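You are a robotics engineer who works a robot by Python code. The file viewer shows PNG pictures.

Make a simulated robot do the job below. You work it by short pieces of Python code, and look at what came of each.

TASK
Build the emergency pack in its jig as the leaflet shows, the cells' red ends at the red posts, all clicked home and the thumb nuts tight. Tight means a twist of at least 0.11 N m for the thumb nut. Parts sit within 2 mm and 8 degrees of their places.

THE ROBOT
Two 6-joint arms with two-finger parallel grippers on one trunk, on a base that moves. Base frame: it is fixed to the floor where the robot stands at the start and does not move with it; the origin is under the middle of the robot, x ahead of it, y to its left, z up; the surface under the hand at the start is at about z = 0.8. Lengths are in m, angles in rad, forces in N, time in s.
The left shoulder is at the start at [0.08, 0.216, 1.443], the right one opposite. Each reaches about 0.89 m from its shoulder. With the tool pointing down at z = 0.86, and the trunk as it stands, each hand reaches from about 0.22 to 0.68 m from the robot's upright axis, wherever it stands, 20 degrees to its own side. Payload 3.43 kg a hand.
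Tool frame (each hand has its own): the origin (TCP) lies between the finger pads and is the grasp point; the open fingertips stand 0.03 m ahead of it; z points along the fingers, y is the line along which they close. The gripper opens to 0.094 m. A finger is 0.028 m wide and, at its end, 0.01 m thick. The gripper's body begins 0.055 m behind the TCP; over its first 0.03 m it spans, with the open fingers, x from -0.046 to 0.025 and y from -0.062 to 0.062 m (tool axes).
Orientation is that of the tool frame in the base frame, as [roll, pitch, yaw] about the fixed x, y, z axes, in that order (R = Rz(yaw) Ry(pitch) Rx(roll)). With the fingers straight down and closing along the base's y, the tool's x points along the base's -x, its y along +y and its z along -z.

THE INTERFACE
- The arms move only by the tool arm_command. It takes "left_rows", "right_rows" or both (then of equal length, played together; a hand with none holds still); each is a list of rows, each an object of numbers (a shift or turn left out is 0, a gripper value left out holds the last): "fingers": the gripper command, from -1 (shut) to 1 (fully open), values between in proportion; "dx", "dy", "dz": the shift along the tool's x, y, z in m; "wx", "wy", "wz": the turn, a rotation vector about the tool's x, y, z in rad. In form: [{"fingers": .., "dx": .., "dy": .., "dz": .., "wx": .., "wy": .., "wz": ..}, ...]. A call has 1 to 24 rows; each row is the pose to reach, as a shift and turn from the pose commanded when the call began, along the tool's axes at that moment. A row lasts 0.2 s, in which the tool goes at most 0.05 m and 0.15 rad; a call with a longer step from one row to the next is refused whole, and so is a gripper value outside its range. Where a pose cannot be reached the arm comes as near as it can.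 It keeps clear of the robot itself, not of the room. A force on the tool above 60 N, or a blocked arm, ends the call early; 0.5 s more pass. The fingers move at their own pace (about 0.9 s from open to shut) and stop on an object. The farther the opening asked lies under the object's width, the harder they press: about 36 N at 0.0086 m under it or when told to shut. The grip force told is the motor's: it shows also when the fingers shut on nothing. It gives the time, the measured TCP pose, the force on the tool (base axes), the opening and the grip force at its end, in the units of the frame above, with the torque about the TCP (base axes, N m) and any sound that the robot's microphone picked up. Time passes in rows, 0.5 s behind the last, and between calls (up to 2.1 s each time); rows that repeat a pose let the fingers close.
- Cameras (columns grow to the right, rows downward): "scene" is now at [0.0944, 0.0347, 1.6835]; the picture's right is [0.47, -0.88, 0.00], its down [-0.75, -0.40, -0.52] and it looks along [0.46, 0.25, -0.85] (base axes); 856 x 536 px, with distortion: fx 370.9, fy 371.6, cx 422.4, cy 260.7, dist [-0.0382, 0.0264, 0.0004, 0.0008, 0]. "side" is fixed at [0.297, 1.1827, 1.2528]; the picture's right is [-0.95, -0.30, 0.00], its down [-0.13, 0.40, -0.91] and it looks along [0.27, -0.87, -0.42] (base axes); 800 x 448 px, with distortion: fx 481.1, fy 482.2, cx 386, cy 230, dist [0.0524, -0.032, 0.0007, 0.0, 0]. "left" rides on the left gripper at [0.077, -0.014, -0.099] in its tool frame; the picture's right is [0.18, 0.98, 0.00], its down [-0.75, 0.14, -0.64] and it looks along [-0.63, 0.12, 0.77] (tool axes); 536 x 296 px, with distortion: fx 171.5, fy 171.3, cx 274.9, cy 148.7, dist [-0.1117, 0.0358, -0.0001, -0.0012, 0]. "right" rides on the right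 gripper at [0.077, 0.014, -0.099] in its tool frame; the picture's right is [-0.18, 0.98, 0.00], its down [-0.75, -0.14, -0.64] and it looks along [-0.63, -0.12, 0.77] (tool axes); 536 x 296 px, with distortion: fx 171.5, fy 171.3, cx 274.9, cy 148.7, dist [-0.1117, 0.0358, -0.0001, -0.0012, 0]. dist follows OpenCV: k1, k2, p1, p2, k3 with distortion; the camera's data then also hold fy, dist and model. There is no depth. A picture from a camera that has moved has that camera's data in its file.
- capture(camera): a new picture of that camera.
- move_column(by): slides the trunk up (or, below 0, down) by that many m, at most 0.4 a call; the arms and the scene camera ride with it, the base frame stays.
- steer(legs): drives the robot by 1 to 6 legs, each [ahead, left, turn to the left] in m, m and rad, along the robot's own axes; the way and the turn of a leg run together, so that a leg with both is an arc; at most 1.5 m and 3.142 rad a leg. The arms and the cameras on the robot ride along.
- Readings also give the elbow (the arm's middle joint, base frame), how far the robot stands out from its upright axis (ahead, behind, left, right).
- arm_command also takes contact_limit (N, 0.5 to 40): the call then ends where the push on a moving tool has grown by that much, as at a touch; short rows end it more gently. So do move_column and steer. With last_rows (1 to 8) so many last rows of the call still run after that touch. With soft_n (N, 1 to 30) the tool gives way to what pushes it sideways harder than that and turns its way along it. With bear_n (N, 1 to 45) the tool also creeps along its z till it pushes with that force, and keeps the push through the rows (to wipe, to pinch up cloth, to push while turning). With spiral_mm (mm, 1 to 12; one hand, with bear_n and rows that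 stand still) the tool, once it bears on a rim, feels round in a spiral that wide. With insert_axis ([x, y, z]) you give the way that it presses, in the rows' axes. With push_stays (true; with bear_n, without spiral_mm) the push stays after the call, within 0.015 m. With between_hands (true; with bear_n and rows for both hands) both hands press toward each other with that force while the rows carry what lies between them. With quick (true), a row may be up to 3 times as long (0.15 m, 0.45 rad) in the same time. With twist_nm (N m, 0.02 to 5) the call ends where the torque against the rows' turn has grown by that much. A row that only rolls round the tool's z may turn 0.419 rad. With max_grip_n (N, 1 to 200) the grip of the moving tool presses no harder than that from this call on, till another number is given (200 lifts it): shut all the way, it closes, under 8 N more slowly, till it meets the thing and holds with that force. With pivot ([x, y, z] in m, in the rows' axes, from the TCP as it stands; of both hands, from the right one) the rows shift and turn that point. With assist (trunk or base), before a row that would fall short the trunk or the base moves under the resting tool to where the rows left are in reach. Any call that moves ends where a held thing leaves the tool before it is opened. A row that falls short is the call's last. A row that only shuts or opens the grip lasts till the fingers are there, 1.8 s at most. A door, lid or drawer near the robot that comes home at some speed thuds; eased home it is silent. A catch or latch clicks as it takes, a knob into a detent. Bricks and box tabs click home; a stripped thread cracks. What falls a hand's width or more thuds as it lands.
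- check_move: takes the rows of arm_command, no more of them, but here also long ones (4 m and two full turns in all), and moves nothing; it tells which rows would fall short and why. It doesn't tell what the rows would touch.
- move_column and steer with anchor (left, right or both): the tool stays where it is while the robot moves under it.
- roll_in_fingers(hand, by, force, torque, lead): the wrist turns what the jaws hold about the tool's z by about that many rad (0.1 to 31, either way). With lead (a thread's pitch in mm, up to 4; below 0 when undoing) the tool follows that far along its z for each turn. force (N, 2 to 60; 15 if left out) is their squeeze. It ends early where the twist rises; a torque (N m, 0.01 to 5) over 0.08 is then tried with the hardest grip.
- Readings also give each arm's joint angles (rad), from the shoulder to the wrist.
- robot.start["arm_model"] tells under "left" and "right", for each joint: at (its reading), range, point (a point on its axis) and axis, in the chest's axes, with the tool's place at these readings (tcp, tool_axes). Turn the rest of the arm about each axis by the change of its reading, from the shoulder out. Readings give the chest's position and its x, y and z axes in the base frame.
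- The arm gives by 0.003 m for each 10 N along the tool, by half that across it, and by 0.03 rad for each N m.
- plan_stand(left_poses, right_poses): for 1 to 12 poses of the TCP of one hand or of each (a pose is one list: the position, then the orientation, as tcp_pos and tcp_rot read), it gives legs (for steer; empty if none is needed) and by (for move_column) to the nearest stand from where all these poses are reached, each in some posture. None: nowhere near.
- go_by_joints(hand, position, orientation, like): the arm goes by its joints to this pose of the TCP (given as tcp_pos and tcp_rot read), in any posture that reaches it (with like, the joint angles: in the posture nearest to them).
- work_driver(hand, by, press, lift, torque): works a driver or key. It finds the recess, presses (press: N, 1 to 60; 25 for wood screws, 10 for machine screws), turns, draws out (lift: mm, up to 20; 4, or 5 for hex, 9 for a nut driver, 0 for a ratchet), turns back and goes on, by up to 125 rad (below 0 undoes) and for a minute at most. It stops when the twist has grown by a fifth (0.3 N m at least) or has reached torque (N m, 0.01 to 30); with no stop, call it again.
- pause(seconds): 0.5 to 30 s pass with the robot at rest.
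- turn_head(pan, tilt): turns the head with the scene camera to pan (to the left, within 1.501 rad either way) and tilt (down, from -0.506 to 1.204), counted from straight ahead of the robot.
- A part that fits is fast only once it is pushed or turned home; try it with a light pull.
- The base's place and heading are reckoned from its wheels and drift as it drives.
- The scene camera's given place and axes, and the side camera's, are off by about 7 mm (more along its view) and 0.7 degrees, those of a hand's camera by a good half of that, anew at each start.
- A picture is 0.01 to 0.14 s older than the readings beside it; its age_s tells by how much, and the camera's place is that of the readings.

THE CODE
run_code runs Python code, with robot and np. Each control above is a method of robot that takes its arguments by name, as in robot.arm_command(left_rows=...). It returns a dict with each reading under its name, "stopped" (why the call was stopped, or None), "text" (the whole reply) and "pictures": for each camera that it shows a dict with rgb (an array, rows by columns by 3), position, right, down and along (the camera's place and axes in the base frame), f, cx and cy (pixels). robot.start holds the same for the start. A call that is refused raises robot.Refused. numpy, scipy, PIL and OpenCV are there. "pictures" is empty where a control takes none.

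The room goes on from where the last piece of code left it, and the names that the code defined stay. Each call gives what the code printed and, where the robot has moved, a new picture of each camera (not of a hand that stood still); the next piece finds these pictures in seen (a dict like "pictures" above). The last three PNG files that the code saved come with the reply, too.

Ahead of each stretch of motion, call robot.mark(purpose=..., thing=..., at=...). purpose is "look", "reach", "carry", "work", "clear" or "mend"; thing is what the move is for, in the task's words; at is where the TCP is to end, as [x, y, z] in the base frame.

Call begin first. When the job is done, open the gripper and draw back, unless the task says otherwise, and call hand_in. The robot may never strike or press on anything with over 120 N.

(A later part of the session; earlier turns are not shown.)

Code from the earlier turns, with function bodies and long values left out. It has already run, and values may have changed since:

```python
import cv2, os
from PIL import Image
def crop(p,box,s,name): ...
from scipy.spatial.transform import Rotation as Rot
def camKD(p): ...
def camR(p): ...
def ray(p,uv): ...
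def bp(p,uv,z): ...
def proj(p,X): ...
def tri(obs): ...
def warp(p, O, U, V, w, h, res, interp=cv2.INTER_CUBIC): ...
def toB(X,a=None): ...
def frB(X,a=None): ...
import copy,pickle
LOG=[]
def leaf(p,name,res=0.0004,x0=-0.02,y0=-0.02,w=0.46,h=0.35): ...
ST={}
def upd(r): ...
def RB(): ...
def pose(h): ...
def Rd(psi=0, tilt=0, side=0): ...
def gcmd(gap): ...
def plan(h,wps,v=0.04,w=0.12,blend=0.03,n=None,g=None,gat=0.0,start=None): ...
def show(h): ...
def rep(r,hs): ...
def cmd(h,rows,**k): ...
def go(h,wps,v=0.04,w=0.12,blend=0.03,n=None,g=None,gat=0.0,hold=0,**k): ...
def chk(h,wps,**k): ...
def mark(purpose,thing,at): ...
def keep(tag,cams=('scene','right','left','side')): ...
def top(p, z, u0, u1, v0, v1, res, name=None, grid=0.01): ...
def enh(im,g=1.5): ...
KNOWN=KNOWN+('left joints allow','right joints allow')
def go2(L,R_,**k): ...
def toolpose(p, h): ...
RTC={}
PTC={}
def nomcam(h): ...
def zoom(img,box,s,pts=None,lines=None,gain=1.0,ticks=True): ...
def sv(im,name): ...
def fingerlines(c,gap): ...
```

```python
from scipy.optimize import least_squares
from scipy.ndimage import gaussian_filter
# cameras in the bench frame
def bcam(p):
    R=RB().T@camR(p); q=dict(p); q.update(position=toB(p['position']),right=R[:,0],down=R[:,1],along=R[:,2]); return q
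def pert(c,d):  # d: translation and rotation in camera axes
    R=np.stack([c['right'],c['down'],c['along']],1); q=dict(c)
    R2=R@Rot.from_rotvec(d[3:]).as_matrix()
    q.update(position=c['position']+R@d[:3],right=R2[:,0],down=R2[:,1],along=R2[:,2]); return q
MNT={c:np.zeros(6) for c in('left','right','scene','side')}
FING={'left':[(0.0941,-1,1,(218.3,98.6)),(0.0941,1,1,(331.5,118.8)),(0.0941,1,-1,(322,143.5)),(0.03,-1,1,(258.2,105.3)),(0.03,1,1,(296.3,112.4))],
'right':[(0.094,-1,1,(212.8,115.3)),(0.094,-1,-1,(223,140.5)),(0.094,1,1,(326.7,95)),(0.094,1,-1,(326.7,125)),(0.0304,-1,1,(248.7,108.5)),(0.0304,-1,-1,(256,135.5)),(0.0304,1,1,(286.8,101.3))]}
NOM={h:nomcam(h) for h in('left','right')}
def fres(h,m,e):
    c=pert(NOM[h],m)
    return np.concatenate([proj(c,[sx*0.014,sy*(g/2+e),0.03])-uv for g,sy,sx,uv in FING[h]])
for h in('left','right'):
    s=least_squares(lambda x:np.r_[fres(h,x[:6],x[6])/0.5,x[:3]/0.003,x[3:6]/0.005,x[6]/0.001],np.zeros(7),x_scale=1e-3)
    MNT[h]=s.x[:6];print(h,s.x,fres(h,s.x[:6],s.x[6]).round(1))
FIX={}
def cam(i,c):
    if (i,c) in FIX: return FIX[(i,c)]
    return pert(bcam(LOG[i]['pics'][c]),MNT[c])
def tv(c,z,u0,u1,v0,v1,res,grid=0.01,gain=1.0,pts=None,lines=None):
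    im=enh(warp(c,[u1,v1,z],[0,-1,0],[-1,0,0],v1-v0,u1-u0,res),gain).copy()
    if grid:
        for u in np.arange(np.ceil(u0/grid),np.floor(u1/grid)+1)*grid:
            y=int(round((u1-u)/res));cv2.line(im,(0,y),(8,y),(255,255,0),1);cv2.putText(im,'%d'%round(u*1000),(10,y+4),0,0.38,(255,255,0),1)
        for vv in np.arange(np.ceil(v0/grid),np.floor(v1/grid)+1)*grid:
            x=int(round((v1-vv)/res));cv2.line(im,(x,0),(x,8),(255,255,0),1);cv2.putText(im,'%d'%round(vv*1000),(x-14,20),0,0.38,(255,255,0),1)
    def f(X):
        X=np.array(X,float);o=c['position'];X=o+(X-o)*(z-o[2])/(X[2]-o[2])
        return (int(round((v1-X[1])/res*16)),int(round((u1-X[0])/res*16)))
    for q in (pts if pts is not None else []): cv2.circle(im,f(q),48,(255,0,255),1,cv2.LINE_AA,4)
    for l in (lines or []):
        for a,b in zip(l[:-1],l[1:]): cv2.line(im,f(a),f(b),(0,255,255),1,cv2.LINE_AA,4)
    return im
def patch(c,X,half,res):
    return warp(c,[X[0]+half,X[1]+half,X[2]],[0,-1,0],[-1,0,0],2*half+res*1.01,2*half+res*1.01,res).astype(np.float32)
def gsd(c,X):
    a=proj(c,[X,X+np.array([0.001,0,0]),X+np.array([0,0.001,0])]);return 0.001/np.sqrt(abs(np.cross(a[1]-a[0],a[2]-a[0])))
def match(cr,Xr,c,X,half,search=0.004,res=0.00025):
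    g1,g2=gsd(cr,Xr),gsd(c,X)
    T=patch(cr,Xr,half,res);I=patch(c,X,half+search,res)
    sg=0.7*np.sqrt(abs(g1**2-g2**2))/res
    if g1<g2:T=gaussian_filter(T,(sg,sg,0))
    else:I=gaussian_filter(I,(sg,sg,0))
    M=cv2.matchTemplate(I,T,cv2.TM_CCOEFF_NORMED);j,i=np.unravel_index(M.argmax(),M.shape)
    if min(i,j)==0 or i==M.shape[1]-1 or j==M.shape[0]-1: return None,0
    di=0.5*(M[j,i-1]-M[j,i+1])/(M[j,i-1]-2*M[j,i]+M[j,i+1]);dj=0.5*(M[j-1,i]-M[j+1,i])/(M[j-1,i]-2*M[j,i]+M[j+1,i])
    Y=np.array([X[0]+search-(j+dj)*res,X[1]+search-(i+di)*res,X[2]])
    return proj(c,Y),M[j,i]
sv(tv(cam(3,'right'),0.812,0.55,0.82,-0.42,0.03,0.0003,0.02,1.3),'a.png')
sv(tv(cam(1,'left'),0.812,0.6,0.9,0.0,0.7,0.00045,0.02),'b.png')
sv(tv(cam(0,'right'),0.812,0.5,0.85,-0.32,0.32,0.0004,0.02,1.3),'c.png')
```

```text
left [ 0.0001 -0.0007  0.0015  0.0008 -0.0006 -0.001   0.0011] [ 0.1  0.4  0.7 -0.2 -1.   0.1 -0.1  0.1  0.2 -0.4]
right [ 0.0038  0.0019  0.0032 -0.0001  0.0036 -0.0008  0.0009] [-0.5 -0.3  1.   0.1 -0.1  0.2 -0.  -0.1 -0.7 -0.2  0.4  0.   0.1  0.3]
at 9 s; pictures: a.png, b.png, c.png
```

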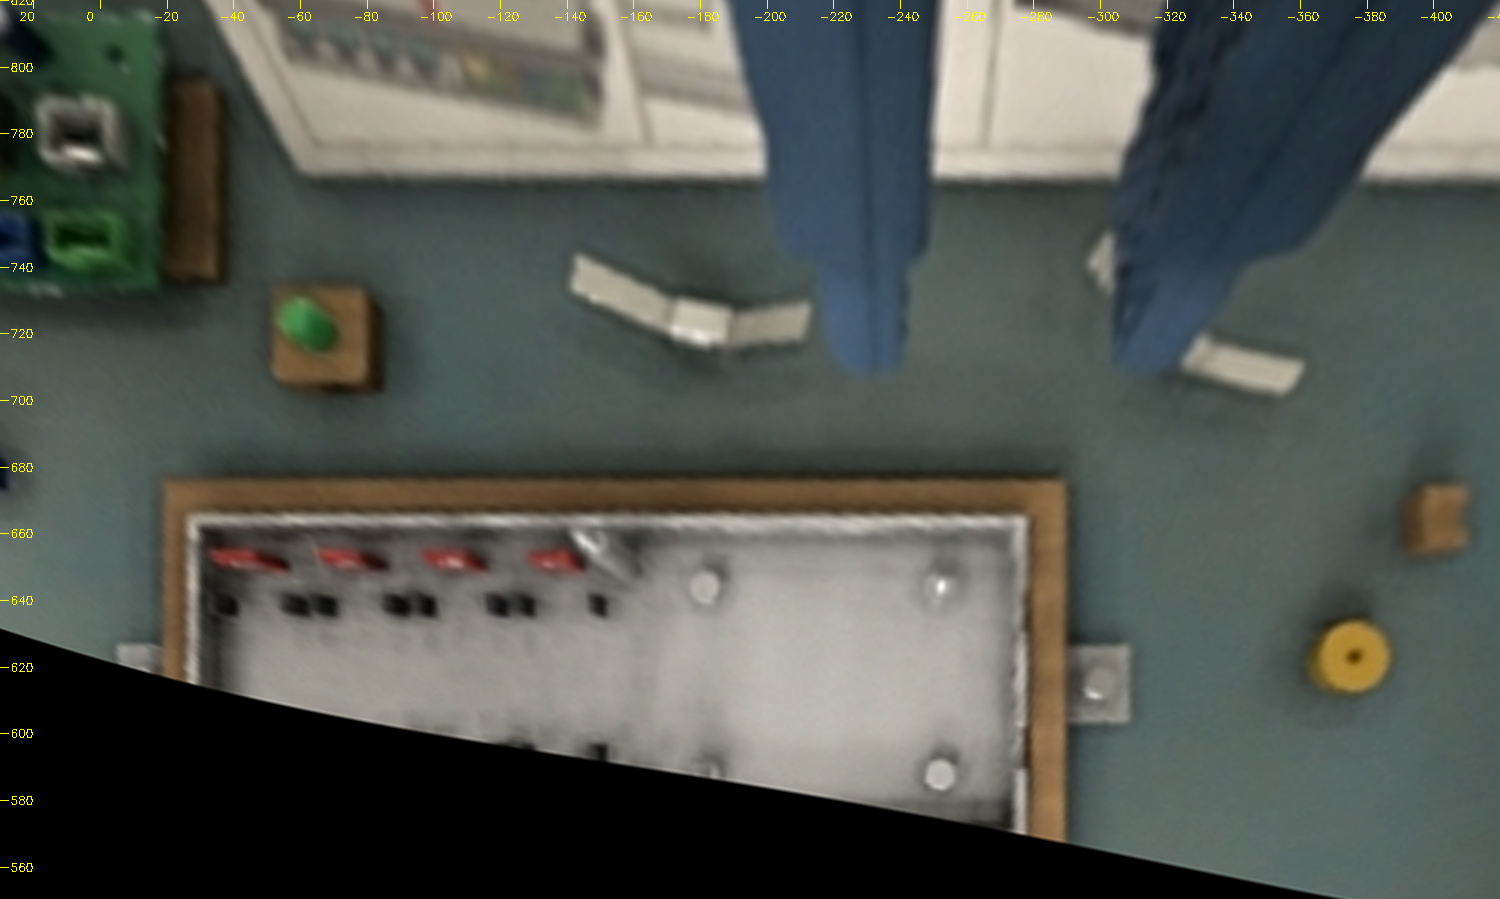

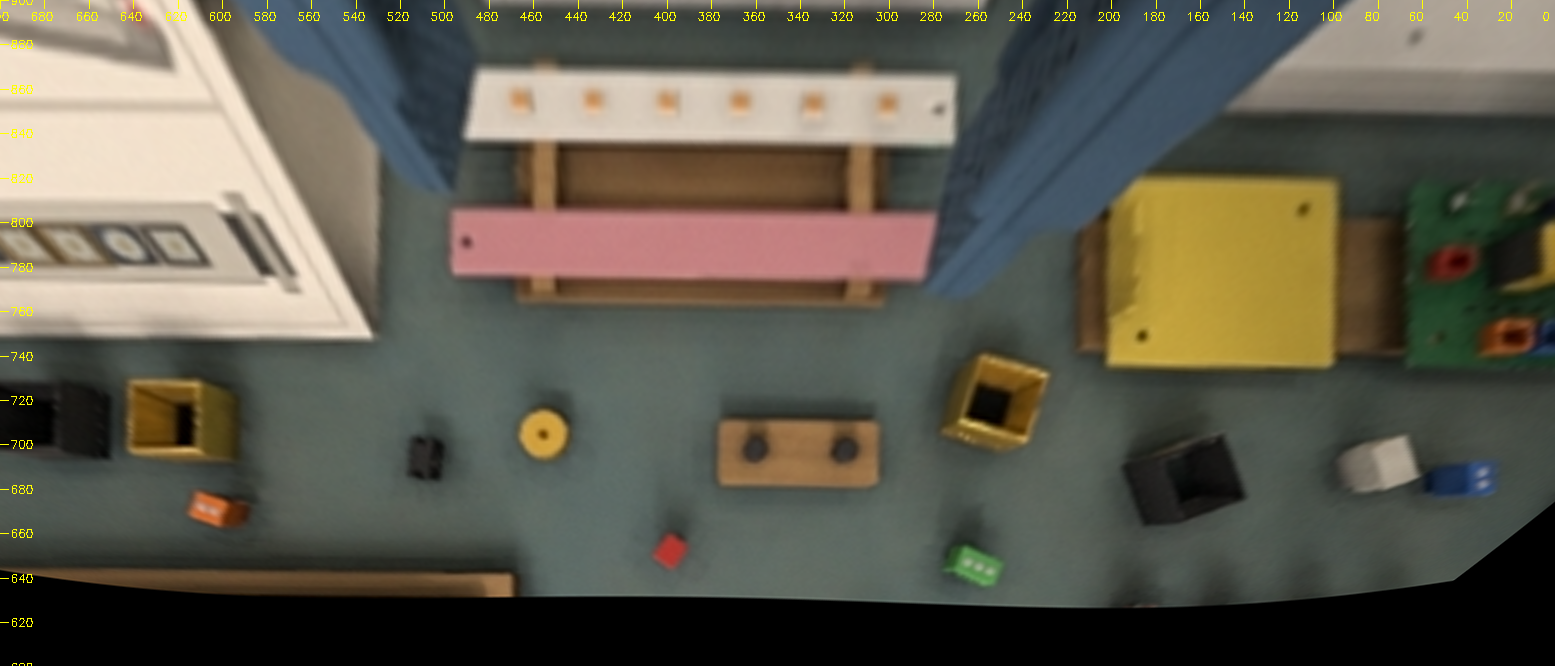

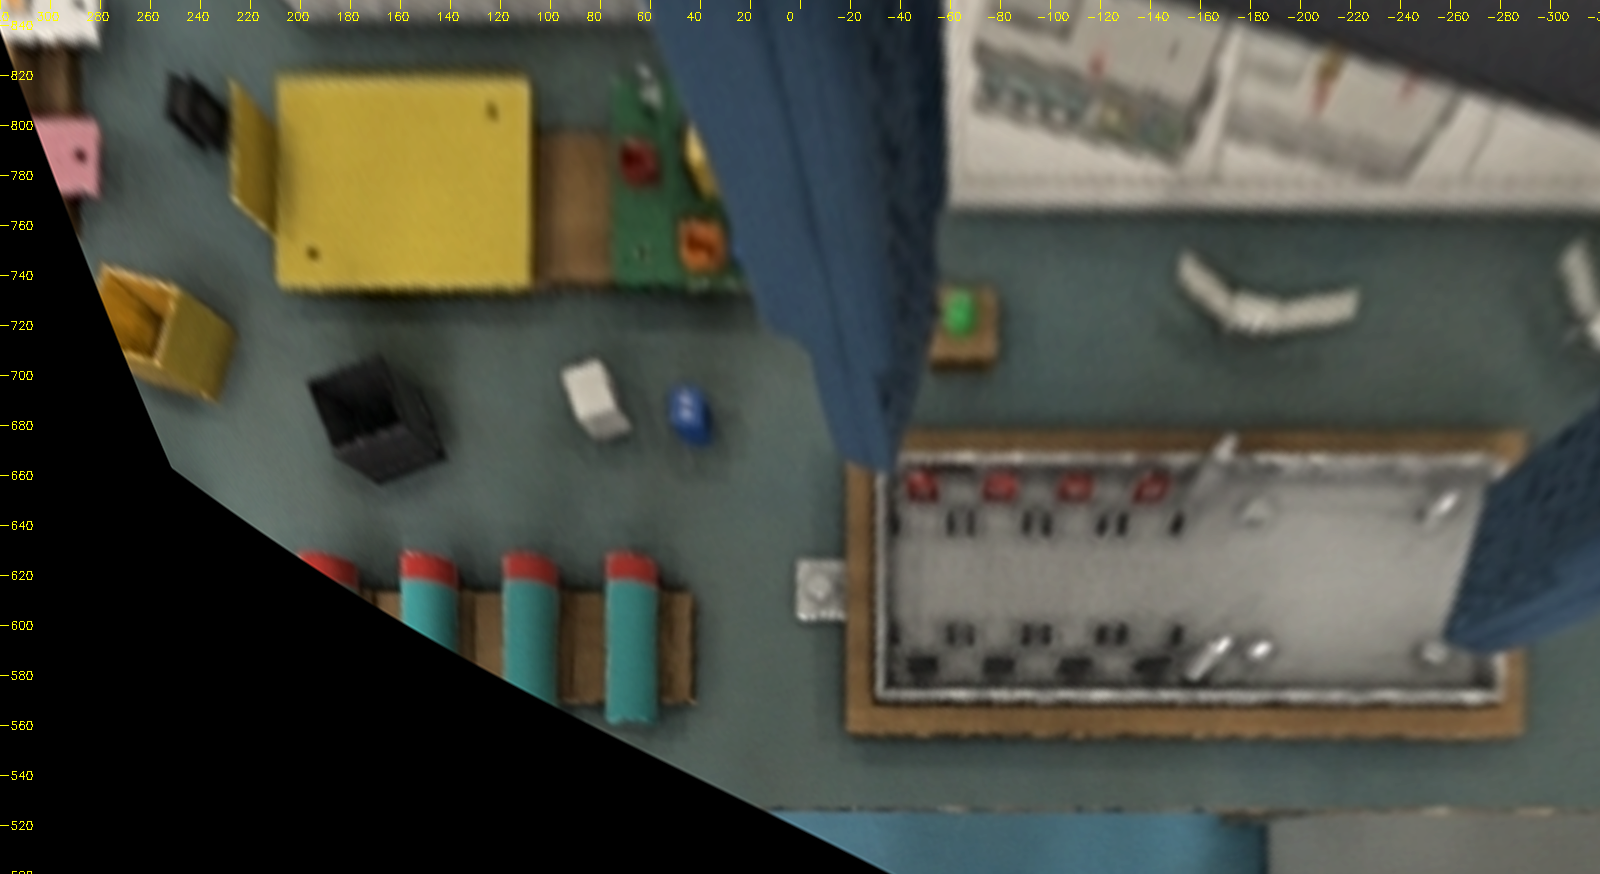

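```python
from scipy.sparse import lil_matrix
LM={}
def addlm(name,i,c,uvz,z=None,half=0.005,camobj=None,last=999,first=0):
    co=camobj or cam(i,c); px=proj(co,uvz)
    X=bp(cam(i,c),px,z or uvz[2])
    LM[name]=dict(ref=(i,c),px=px,X=X,half=half,obs={(i,c):px},last=last,first=first)
n4=bcam(LOG[4]['pics']['left'])
for nm,u,v,z,hf in [('shA',.7486,.1905,.815,.005),('shB',.8051,.1183,.815,.005),('pinkR',.7888,.2842,.815,.005),('covN',.8847,.0735,.838,.006),('covL',.9203,-.0087,.838,.006),
  ('bdA',.7477,.0574,.815,.005),('sh1',.735,.1045,.815,.005),('sh2',.8188,.1035,.815,.005),('pk1',.8035,.277,.815,.005),('pk2',.7745,.277,.815,.005),('cap',.8127,-.004,.828,.005),
  ('led1',.8535,.343,.817,.007),('led2',.854,.377,.817,.007)]:
    addlm(nm,4,'left',[u,v,.815],z,hf,n4)
for nm,u,v,z,hf in [('so1',.644,-.1817,.813,.006),('so2',.5878,-.2523,.813,.006),('nutR',.623,-.3763,.812,.007),('jigFR',.676,-.29,.814,.006),('jigFL',.676,-.0195,.814,.006),
  ('bp1',.626,-.309,.803,.005),('bp2',.6035,-.309,.803,.005),('lb1',.7338,-.052,.815,.005),('st1',.738,-.143,.812,.008),('st2',.723,-.212,.81,.008),('st3',.707,-.358,.81,.008)]:
    addlm(nm,3,'right',[u,v,.812],z,hf)
for nm,u,v,z,hf in [('nut3',.7047,.4555,.812,.007),('pinkL',.791,.49,.815,.005),('ledh',.851,.2775,.815,.005),('kb1',.711,.376,.812,.005),('kb2',.6815,.376,.812,.005),('kb3',.6815,.305,.812,.005),('led6',.855,.466,.817,.007)]:
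    addlm(nm,1,'left',[u,v,.812],z,hf)
for nm,u,v,z,hf in [('jigNL',.556,-.0185,.814,.006),('jigNR',.556,-.289,.814,.006),('bp3',.626,.001,.803,.005),('bp4',.603,.001,.803,.005)]:
    addlm(nm,0,'right',[u,v,.812],z,hf)
def track(keys,names=None,search=0.005,thr=0.88):
    for nm,l in LM.items():
        if names and nm not in names: continue
        cr=cam(*l['ref']);Xr=bp(cr,l['px'],l['X'][2])
        for k in keys:
            if k==l['ref'] or not(l['first']<=k[0]<=l['last']) or k[1] not in LOG[k[0]]['pics']: continue
            l['obs'].pop(k,None)
            c=cam(*k);px=proj(c,l['X']);H,W=c['rgb'].shape[:2]
            if not(8<px[0]<W-8 and 6<px[1]<H-8): continue
            if k[1] in('left','right') and px[1]>165 and 130<px[0]<410: continue
            if gsd(c,l['X'])>0.003: continue
            q,s=match(cr,Xr,c,l['X'],l['half'],search)
            if q is not None and s>thr: l['obs'][k]=q
def BA(verbose=True):
    names=[n for n,l in LM.items() if len(l['obs'])>=2]
    keys=sorted({k for n in names for k in LM[n]['obs']})
    cams=['left','right','scene'];base={k:bcam(LOG[k[0]]['pics'][k[1]]) for k in keys}
    nk,nn=len(keys),len(names);o1=18+4;o2=o1+6*nk
    byk={k:[j for j,n in enumerate(names) if k in LM[n]['obs']] for k in keys}
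    ob={k:np.array([LM[names[j]]['obs'][k] for j in byk[k]]) for k in keys}
    def mk(x,a,k):
        c=pert(pert(base[k],x[o1+6*a:o1+6*a+6]),x[6*cams.index(k[1]):6*cams.index(k[1])+6])
        if k[0]==0:
            Rz=Rot.from_euler('z',x[20]).as_matrix();c=dict(c);c['position']=Rz@c['position']+[x[18],x[19],0]
            for t in('right','down','along'):c[t]=Rz@c[t]
        return c
    def res(x):
        X=x[o2:].reshape(-1,3);out=[]
        for a,k in enumerate(keys):
            e=(proj(mk(x,a,k),X[byk[k]]).reshape(-1,2)-ob[k]).ravel()/0.2
            out.append(np.sign(e)*np.sqrt(4*np.log1p(e*e/4)))
            sp=0.0003 if k[1]=='scene' else 0.0007
            out.append(x[o1+6*a:o1+6*a+3]/sp);out.append(x[o1+6*a+3:o1+6*a+6]/(0.0004 if k[1]=='scene' else 0.0015))
        out+= [fres('left',x[:6],x[21])/0.5,fres('right',x[6:12],x[21])/0.5,x[[0,1,2,6,7,8]]/0.003,x[[3,4,5,9,10,11]]/0.005,x[12:15]/0.006,x[15:18]/0.009,x[18:21]/0.005,[(x[21]-0.001)/0.001]]
        return np.concatenate(out)
    x0=np.r_[MNT['left'],MNT['right'],MNT['scene'],0,0,0,0.001,np.zeros(6*nk),np.concatenate([LM[n]['X'] for n in names])]
    S=lil_matrix((len(res(x0)),len(x0)),dtype=int);r0=0
    for a,k in enumerate(keys):
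        m=2*len(byk[k]);S[r0:r0+m,:o1]=1;S[r0:r0+m+6,o1+6*a:o1+6*a+6]=1
        for t,j in enumerate(byk[k]):S[r0+2*t:r0+2*t+2,o2+3*j:o2+3*j+3]=1
        r0+=m+6
    S[r0:,:o1]=1
    from scipy.optimize._numdiff import approx_derivative,group_columns
    gr=group_columns(S)
    s=least_squares(res,x0,jac=lambda x:approx_derivative(res,x,method='2-point',abs_step=1e-7,sparsity=(S,gr)).toarray(),x_scale=1e-3,max_nfev=40)
    x=s.x;C=np.sqrt(np.diag(np.linalg.pinv(s.jac.T@s.jac)))
    for i,c in enumerate(cams): MNT[c]=x[6*i:6*i+6].copy()
    for a,k in enumerate(keys): FIX[k]=mk(x,a,k)
    for j,n in enumerate(names): LM[n]['X']=x[o2+3*j:o2+3*j+3].copy();LM[n]['sd']=C[o2+3*j:o2+3*j+3]
    if verbose:
        for i,c in enumerate(cams):print(c,MNT[c]*1000,'+-',C[6*i:6*i+6].round(4)*1000)
        print('drift',x[18:22])
        for a,k in enumerate(keys):
            e=proj(FIX[k],np.array([LM[names[j]]['X'] for j in byk[k]])).reshape(-1,2)-ob[k]
            print(k,len(e),'med %.2f max %.2f'%(np.median(np.linalg.norm(e,axis=1)),np.abs(e).max()),(x[o1+6*a:o1+6*a+6]*1000).round(1))
    return names
keys=[(i,c) for i in(0,1,3,4) for c in('left','right')]+[(0,'scene'),(2,'scene'),(4,'scene')]
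import warnings;warnings.simplefilter('ignore')
import time;t0=time.time()
track(keys,search=0.007);BA(False);track(keys,search=0.003);nm=BA();print(time.time()-t0)
for n in nm:print(n,LM[n]['X']*1000,(LM[n]['sd']*1000).round(1),len(LM[n]['obs']))
```

```text
left [ 0.0568 -0.1192  1.7314  5.679  -0.0101 -0.4664] +- [0.4 0.5 0.9 2.8 2.1 1.5]
right [ 3.8656  2.0618  2.6664 -0.3412  2.3685  4.9962] +- [0.4 0.4 0.9 2.5 2.  1.5]
scene [ 1.9871 -4.3867 -3.3741 -2.0873  0.6275  7.3203] +- [2.1 2.7 1.3 2.9 2.1 1.3]
drift [ 0.0001  0.0013 -0.0015  0.0011]
(0, 'left') 5 med 0.35 max 0.77 [ 0.1 -0.3  0.3  0.5  0.6  0.4]
(0, 'right') 16 med 0.16 max 0.44 [ 0.2 -0.1  0.1 -0.1 -0.1  0.1]
(0, 'scene') 5 med 0.18 max 0.29 [ 0.   0.   0.  -0.1  0.1  0. ]
(1, 'left') 14 med 0.10 max 0.31 [-0.1  0.4 -0.1 -0.7 -0.5 -0.9]
(1, 'right') 12 med 0.10 max 0.22 [-0.3  0.6 -0.5 -0.   0.6  0.8]
(2, 'scene') 26 med 0.12 max 0.86 [-0.  -0.   0.1  0.  -0.  -0.2]
(3, 'left') 18 med 0.10 max 0.32 [ 0.8 -0.7  0.8  0.6  0.6  0.6]
(3, 'right') 16 med 0.15 max 0.21 [-0.1  0.5  0.  -0.4 -0.9  1. ]
(4, 'left') 18 med 0.08 max 0.23 [-0.2 -0.4 -1.   0.7 -0.3  0. ]
(4, 'right') 11 med 0.07 max 0.13 [ 0.1 -0.1  0.4 -0.1 -0.  -0.6]
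(4, 'scene') 19 med 0.11 max 0.33 [-0.   0.  -0.1  0.  -0.1  0.2]
6.1548826694488525
shA [746.3879 190.2103 818.5751] [0.7 0.5 1.1] 6
shB [801.5701 119.6457 818.6069] [0.7 0.5 1. ] 8
pinkR [785.2423 281.2631 818.8125] [0.8 0.7 1.3] 4
covN [869.8754  81.8951 828.2514] [0.8 0.5 1.1] 7
covL [902.6962   5.9185 828.452 ] [0.9 0.5 1.2] 5
bdA [745.1716  60.4417 819.3088] [0.9 1.6 2.8] 2
sh1 [733.1442 105.787  818.0867] [0.6 0.5 1. ] 7
sh2 [814.7486 105.2187 818.4669] [0.7 0.5 1.1] 9
pk1 [799.4328 274.2885 818.8981] [0.9 0.7 1.3] 4
pk2 [771.371  274.48   818.6256] [0.8 0.7 1.3] 4
cap [801.6568  13.0601 831.8261] [0.7 0.4 1. ] 8
led1 [847.6665 338.1801 819.0151] [1.6 1.4 2.5] 3
led2 [846.2441 369.126  821.3928] [1.4 1.3 2.1] 3
so1 [ 644.3089 -182.1902  815.7236] [1.3 1.2 4.5] 2
so2 [ 588.1174 -251.6834  814.3787] [0.6 0.6 1.4] 4
nutR [ 622.4747 -375.7353  813.1113] [0.8 0.9 1.5] 4
jigFR [ 676.535  -290.3522  811.8385] [0.7 0.6 1.3] 6
jigFL [678.5192 -18.2386 812.2536] [0.6 0.6 1.1] 4
bp1 [ 627.0403 -311.354   803.403 ] [0.7 0.7 1.4] 4
bp2 [ 604.1089 -311.3928  802.8707] [0.7 0.7 1.4] 4
st1 [ 730.6635 -148.7353  828.1068] [0.6 0.5 1. ] 6
st2 [ 716.1239 -213.8285  827.3464] [0.9 0.5 1.5] 4
st3 [ 699.6727 -351.0387  827.3589] [0.8 0.8 1.3] 5
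nut3 [703.3083 454.1785 816.8465] [0.8 0.8 1.3] 4
pinkL [786.0909 486.5199 821.127 ] [0.9 0.9 1.4] 4
ledh [845.0145 280.6718 819.9369] [0.8 0.6 1.2] 4
kb1 [710.4255 375.3794 813.3348] [0.8 0.6 1.2] 6
kb2 [681.5772 376.0623 812.6318] [0.8 0.6 1.2] 6
kb3 [681.3419 304.5166 811.0909] [0.8 0.6 1.5] 2
led6 [846.9497 462.9823 822.243 ] [1.  0.9 1.4] 4
jigNL [557.6024 -16.7484 806.1039] [0.7 0.6 2.2] 4
jigNR [ 554.7851 -288.7104  810.5485] [0.9 1.1 2.2] 2
bp3 [630.3964   3.5963 803.8662] [0.6 0.5 1. ] 6
bp4 [607.986    4.2464 801.0163] [0.6 0.6 1.2] 5
at 9 s; pictures: none, as the robot has not moved
```

```python
def cR(c): return np.stack([c['right'],c['down'],c['along']],1)
def tool_of(c,h):
    m=pert(NOM[h],MNT[h]);R=cR(c)@cR(m).T;return c['position']-R@m['position'],R
def cam_of(p,R,h,rgb=None):
    m=pert(NOM[h],MNT[h]);Rc=R@cR(m);q=dict(m);q.update(position=p+R@m['position'],right=Rc[:,0],down=Rc[:,1],along=Rc[:,2])
    if rgb is not None:q['rgb']=rgb
    return q
def reading(h): return toB(ST[h+'_tcp_pos']), RB().T@Rot.from_euler('xyz',ST[h+'_tcp_rot']).as_matrix()
EST={h:tool_of(cam(4,h),h) for h in('left','right')}
SIG={h:0.0003 for h in EST}
def pose(h): return EST[h]
def rpy(R): return Rot.from_matrix(R@np.diag([-1.,1,-1])).as_euler('xyz',degrees=True).round(2)
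def show(h):
    p,R=EST[h];q,Rq=reading(h)
    print(h,'t',ST.get('t'),'est',(p*1000).round(1),rpy(R),'read',(q*1000).round(1),rpy(Rq),'F',toB(ST[h+'_force']).round(1),'M',toB(ST[h+'_torque']).round(2),'gap',ST[h+'_finger_gap'],'gf',ST[h+'_gripper_force'],'chest',ST['chest position'][2])
def fuse(h,r,row=None):
    p0,R0=EST[h];q,Rq=reading(h);ms=[(q,Rq)]
    pic=(r.get('pictures') or {}).get(h) or robot.capture(camera=h)['pictures'][h]
    ms.append(tool_of(pert(bcam(pic),MNT[h]),h))
    q=np.mean([m[0] for m in ms],0);Rq=Rot.from_matrix(np.array([m[1] for m in ms])).mean().as_matrix()
    if row is None: EST[h]=(q,Rq);SIG[h]=0.0006;return
    d=np.array([row.get(k,0) for k in('dx','dy','dz')]);w=np.array([row.get(k,0) for k in('wx','wy','wz')])
    pp=p0+R0@d;Rp=R0@Rot.from_rotvec(w).as_matrix()
    s2=SIG[h]**2+(0.00015+min(0.0012,0.006*np.linalg.norm(d)+0.002*np.linalg.norm(w)))**2
    K=s2/(s2+0.0006**2);Kv=np.where(np.abs(q-pp)>0.002,1.0,K)
    dr=Rot.from_matrix(Rp.T@Rq).as_rotvec()
    EST[h]=(pp+Kv*(q-pp),Rp@Rot.from_rotvec(dr*(max(K,0.4) if np.linalg.norm(dr)<0.005 else 1)).as_matrix());SIG[h]=np.sqrt(s2*(1-K))
def rep(r,hs,rows=None):
    upd(r)
    ex=[l for l in r['text'].split('\n') if not l.startswith(KNOWN)]
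    if r.get('stopped') or ex: print('>>',r.get('stopped'),ex)
    for j,h in enumerate(hs):
        fuse(h,r,rows[j][-1] if rows and not r.get('stopped') else None);show(h)
    return r
def cmd(h,rows,**k):
    free=not any(x in k for x in('bear_n','soft_n','spiral_mm','pivot'))
    return rep(robot.arm_command(**{h+'_rows':rows},**k),[h],[rows] if free else None)
def go2(L,R_,**k):
    a=plan('left',**L);b=plan('right',**R_);n=max(len(a),len(b))
    a=plan('left',**{**L,'n':n});b=plan('right',**{**R_,'n':n})
    return rep(robot.arm_command(left_rows=a,right_rows=b,**k),['left','right'],[a,b])
def loc(i,h,search=0.003,setest=True,thr=0.88):
    k=(i,h);FIX[k]=cam_of(*EST[h],h,LOG[i]['pics'][h]['rgb']) if setest else cam(i,h)
    c0=FIX[k];track([k],search=search,thr=thr)
    ns=[n for n,l in LM.items() if k in l['obs'] and len(l['obs'])>=3 and 'sd' in l]
    if len(ns)<2: print('loc',h,'few',ns);return c0
    X=np.array([LM[n]['X'] for n in ns]);ob=np.array([LM[n]['obs'][k] for n in ns])
    def f(d):
        e=(proj(pert(c0,d),X)-ob).ravel()/0.35
        return np.r_[np.sign(e)*np.sqrt(4*np.log1p(e*e/4)),d[:3]/0.0008,d[3:]/0.002]
    s=least_squares(f,np.zeros(6),x_scale=1e-3);FIX[k]=pert(c0,s.x)
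    e=np.linalg.norm(proj(FIX[k],X)-ob,axis=1);t=tool_of(FIX[k],h)
    print('loc',h,{n:round(float(x),1) for n,x in zip(ns,e)},'shift',((t[0]-tool_of(c0,h)[0])*1000).round(1),'->',(t[0]*1000).round(1),rpy(t[1]))
    if setest: EST[h]=t;SIG[h]=0.0003
    return FIX[k]
def snap(tag,hs=('left',),**k):
    keep(tag);i=len(LOG)-1
    for h in('left','right'):
        if h in hs: loc(i,h,**k)
        else: FIX[(i,h)]=cam_of(*EST[h],h,LOG[i]['pics'][h]['rgb'])
    LOG[i]['est']=copy.deepcopy(EST);return i
for h in EST:show(h)
PSI=-0.42
mark('reach','insulator sheet',[0.7745,0.204,0.853])
r=go2(dict(wps=[([0.7745,0.204,0.90],Rd(PSI)),([0.7745,0.204,0.872],Rd(PSI))],g=0.018,v=0.025),dict(wps=[([0.635,-0.35,0.90],Rd(PSI)),([0.6225,-0.3757,0.87],Rd(PSI))],g=0.036))
i=snap('overtab',('left','right'))
sv(zoom(cam(i,'left')['rgb'],(130,0,350,150),7,lines=fingerlines(pert(NOM['left'],MNT['left']),ST['left_finger_gap'])),'a.png')
sv(tv(cam(i,'right'),0.815,0.55,0.7,-0.42,-0.1,0.0002,0.01,1.3),'b.png')
```

```text
left t 9.5 est [774.2 210.2 921.5] [0.24 0.08 0.1 ] read [774.4 209.  921. ] [0.26 0.   0.09] F [ 0.1 -0.8  0.2] M [-0.03  0.02  0.03] gap 0.03 gf 0.0 chest 1.3831
right t 9.5 est [ 665.4 -254.7  909.9] [-0.12 -0.33  0.02] read [ 664.9 -255.3  909.7] [-0.09 -0.23  0.09] F [-0.3  0.3  0.1] M [-0.01  0.04  0.02] gap 0.0304 gf 0.0 chest 1.3831
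left t 11.0 est [774.2 204.1 871.6] [-0.3   0.15 -0.42] read [772.9 205.3 870.3] [-0.26  0.11 -0.42] F [0.  0.1 0. ] M [0.01 0.01 0.01] gap 0.0178 gf 0.0 chest 1.3831
right t 11.0 est [ 622.6 -376.1  869.9] [ 0.07  0.33 -0.48] read [ 623.2 -376.6  869.6] [-0.03  0.29 -0.6 ] F [0.7 0.4 0.1] M [ 0.01  0.01 -0.05] gap 0.0363 gf 0.1 chest 1.3831
log 5 overtab
loc left {'shA': 0.2, 'shB': 0.2, 'pinkR': 0.1, 'covL': 0.2, 'bdA': 0.2, 'sh1': 0.1, 'sh2': 0.0, 'pk1': 0.2, 'pk2': 0.2, 'cap': 0.2, 'pinkL': 0.2, 'kb2': 0.2} shift [-0.2  0.6 -0.5] -> [774.  204.7 871.1] [-0.28  0.13 -0.38]
loc right {'so1': 0.8, 'nutR': 0.2, 'jigFR': 0.3, 'bp1': 0.2, 'bp2': 0.8, 'st1': 0.6} shift [ 0.3 -0.4 -0.6] -> [ 622.9 -376.5  869.3] [ 0.02  0.39 -0.49]
at 11 s; pictures: scene, right, left, side, a.png, b.png
```

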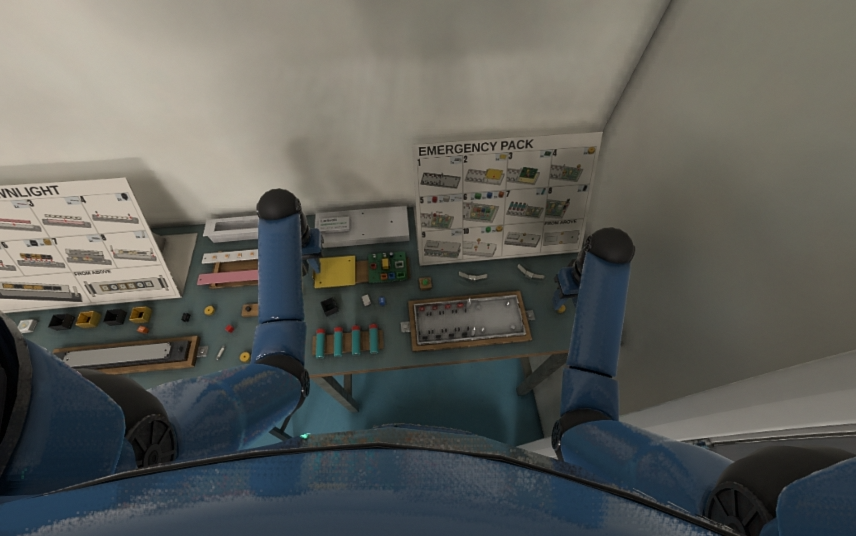

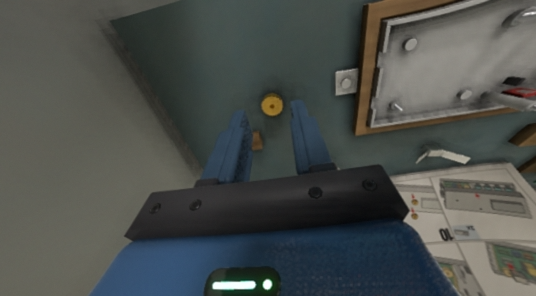

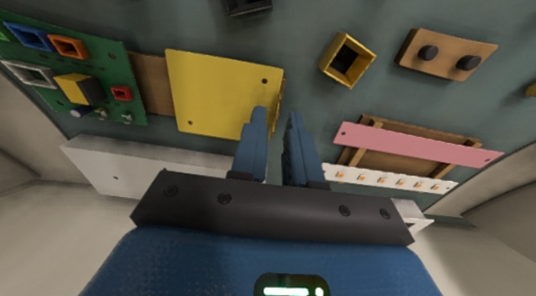

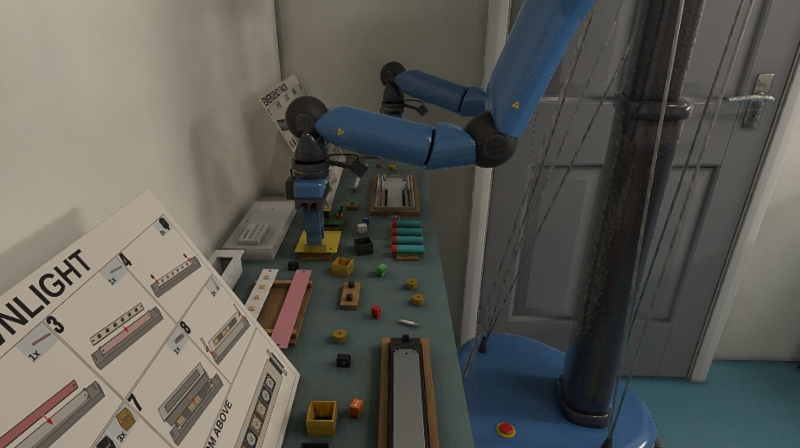

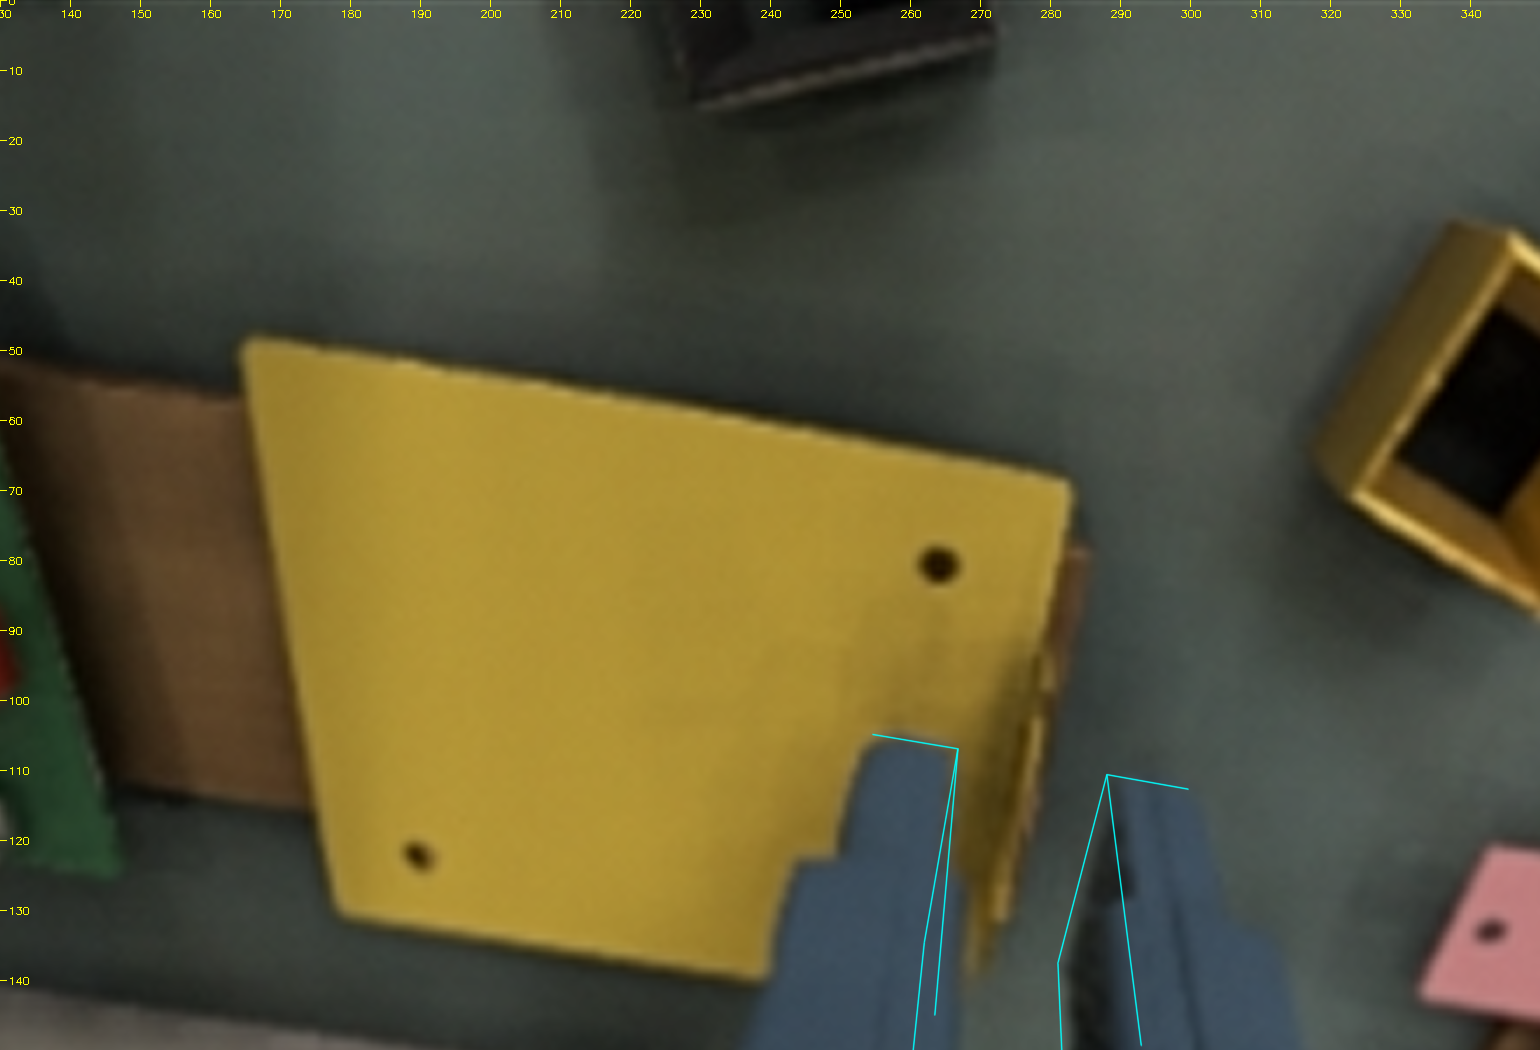

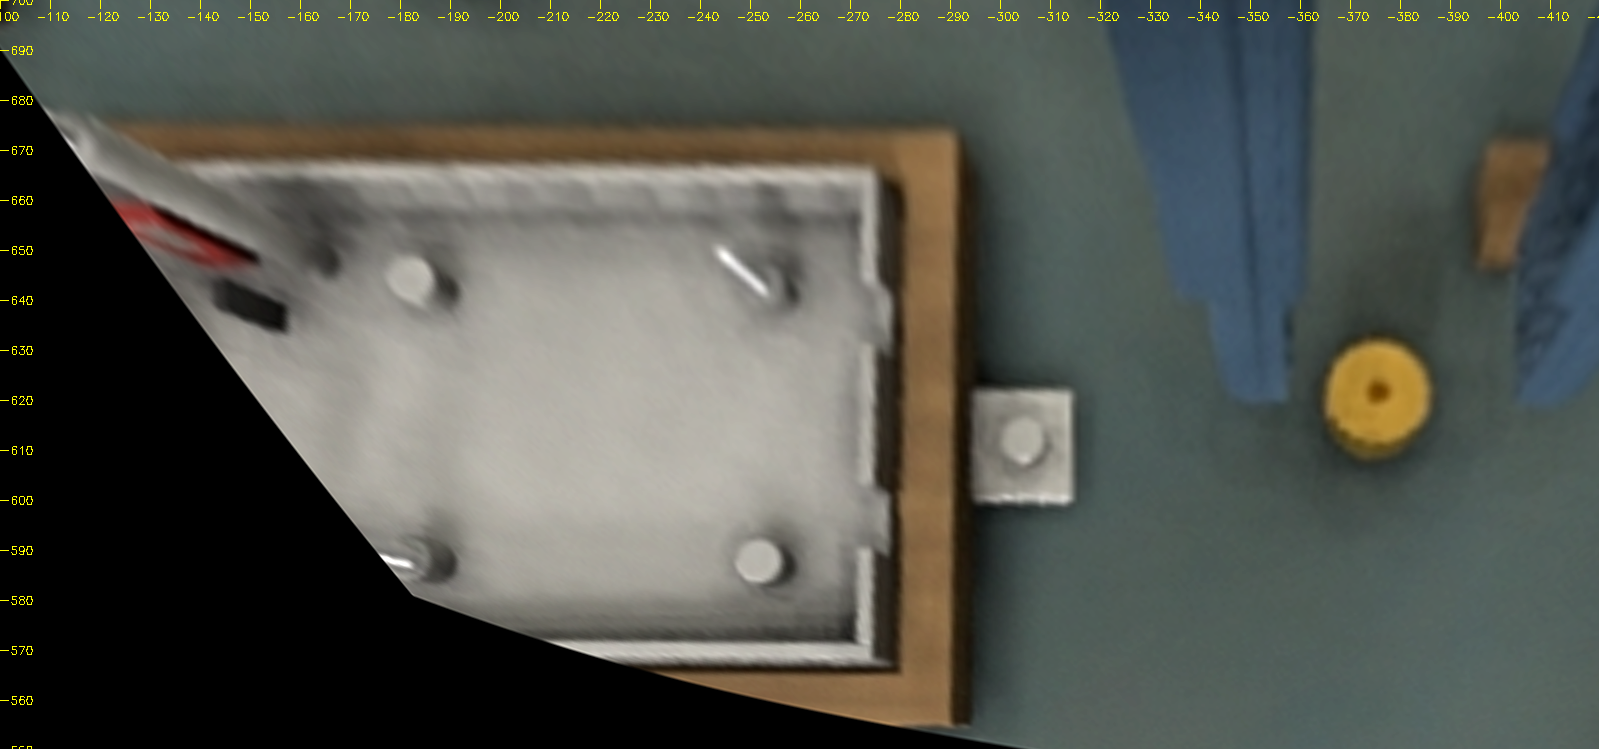

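```python
track([(5,'left'),(5,'right')],search=0.002);nm=BA()
for n in ('shA','shB','sh1','sh2','so1','so2','nutR','jigFR','jigFL','bp1','bp2','bp3','nut3'):print(n,LM[n]['X']*1000,(LM[n]['sd']*1000).round(1),len(LM[n]['obs']))
for h in EST: EST[h]=tool_of(cam(5,h),h);show(h)
c=cam(5,'left')
print(bp(c,[(279.5,99),(272.8,131)],0.837),bp(c,[(283,69),(279.5,93)],0.8186))
a=tv(cam(0,'right'),0.8186,0.72,0.83,0.18,0.25,0.00012,0.01,1.3);b=tv(cam(5,'left'),0.837,0.72,0.83,0.17,0.24,0.00012,0.01,1.3);d=tv(cam(1,'left'),0.837,0.72,0.83,0.17,0.24,0.00012,0.01,1.3)
sv(np.hstack([a,b,d]),'a.png')
sv(zoom(LOG[5]['pics']['side']['rgb'],(280,200,370,275),12,gain=1.5),'b.png')
```

```text
left [ 0.4099 -0.1956  2.0365  5.6625 -2.2245 -0.3301] +- [0.4 0.5 0.9 2.6 2.  1.3]
right [4.1791 2.154  2.6221 0.0972 0.2434 5.2787] +- [0.3 0.4 0.9 2.4 1.8 1.3]
scene [ 1.1637 -4.2364 -2.8379 -1.944   1.8241  7.9769] +- [2.  2.6 1.1 2.9 2.  1.1]
drift [ 0.0003  0.0014 -0.0014  0.0011]
(0, 'left') 5 med 0.36 max 0.76 [ 0.1 -0.1  0.3  0.3  0.5  0.3]
(0, 'right') 16 med 0.17 max 0.46 [ 0.1 -0.  -0.1 -0.2  0.2  0.1]
(0, 'scene') 5 med 0.18 max 0.28 [ 0.   0.   0.  -0.   0.1  0. ]
(1, 'left') 14 med 0.09 max 0.40 [-0.4  0.6  0.1 -0.8 -0.5 -0.8]
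(1, 'right') 12 med 0.12 max 0.31 [-0.5  0.6 -0.5 -0.2  0.7  0.9]
(2, 'scene') 26 med 0.12 max 0.88 [-0.  -0.   0.1  0.  -0.  -0.1]
(3, 'left') 18 med 0.10 max 0.30 [ 0.5 -0.6  0.7  0.7  0.3  0.6]
(3, 'right') 16 med 0.16 max 0.22 [ 0.   0.6 -0.5 -0.3 -0.7  1. ]
(4, 'left') 18 med 0.06 max 0.20 [-0.6 -0.3 -1.1  1.1 -0.7 -0. ]
(4, 'right') 11 med 0.07 max 0.15 [ 0.2 -0.1 -0.2 -0.   0.1 -0.5]
(4, 'scene') 19 med 0.11 max 0.31 [-0.   0.  -0.1  0.  -0.   0.1]
(5, 'left') 12 med 0.09 max 0.13 [ 1.1 -0.7  0.2 -0.1  0.6  0.1]
(5, 'right') 6 med 0.13 max 0.58 [-0.1  0.2  1.2 -0.1 -1.  -0.1]
shA [746.478  189.6811 818.6727] [0.6 0.4 1. ] 7
shB [801.489  119.0985 818.8584] [0.6 0.4 1. ] 9
sh1 [733.148  105.401  818.3821] [0.6 0.4 1. ] 8
sh2 [814.6684 104.6969 818.7239] [0.6 0.4 1. ] 10
so1 [ 644.3948 -181.7954  815.0731] [0.6 0.5 1.1] 3
so2 [ 587.7379 -251.4492  815.2605] [0.6 0.5 1.3] 4
nutR [ 621.8782 -375.4421  814.0843] [0.7 0.6 1.2] 5
jigFR [ 676.0583 -290.302   812.6007] [0.6 0.5 1.1] 7
jigFL [678.366  -18.4738 812.8098] [0.6 0.5 1. ] 4
bp1 [ 626.4978 -311.1254  804.2744] [0.6 0.5 1.1] 5
bp2 [ 603.5174 -311.1318  803.6382] [0.6 0.5 1.2] 5
bp3 [630.3201   3.3957 804.4228] [0.5 0.5 1. ] 6
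nut3 [703.9351 453.7886 816.2212] [0.8 0.7 1.2] 4
left t 11.0 est [774.1 204.2 871.3] [-0.32  0.19 -0.39] read [772.9 205.3 870.3] [-0.26  0.11 -0.42] F [0.  0.1 0. ] M [0.01 0.01 0.01] gap 0.0178 gf 0.0 chest 1.3831
right t 11.0 est [ 622.8 -376.2  869.3] [ 0.12  0.39 -0.4 ] read [ 623.2 -376.6  869.6] [-0.03  0.29 -0.6 ] F [0.7 0.4 0.1] M [ 0.01  0.01 -0.05] gap 0.0363 gf 0.1 chest 1.3831
[[0.7532 0.2045 0.837 ]
 [0.7851 0.2045 0.837 ]] [[0.7339 0.204  0.8186]
 [0.7552 0.2052 0.8186]]
at 11 s; pictures: a.png, b.png
```

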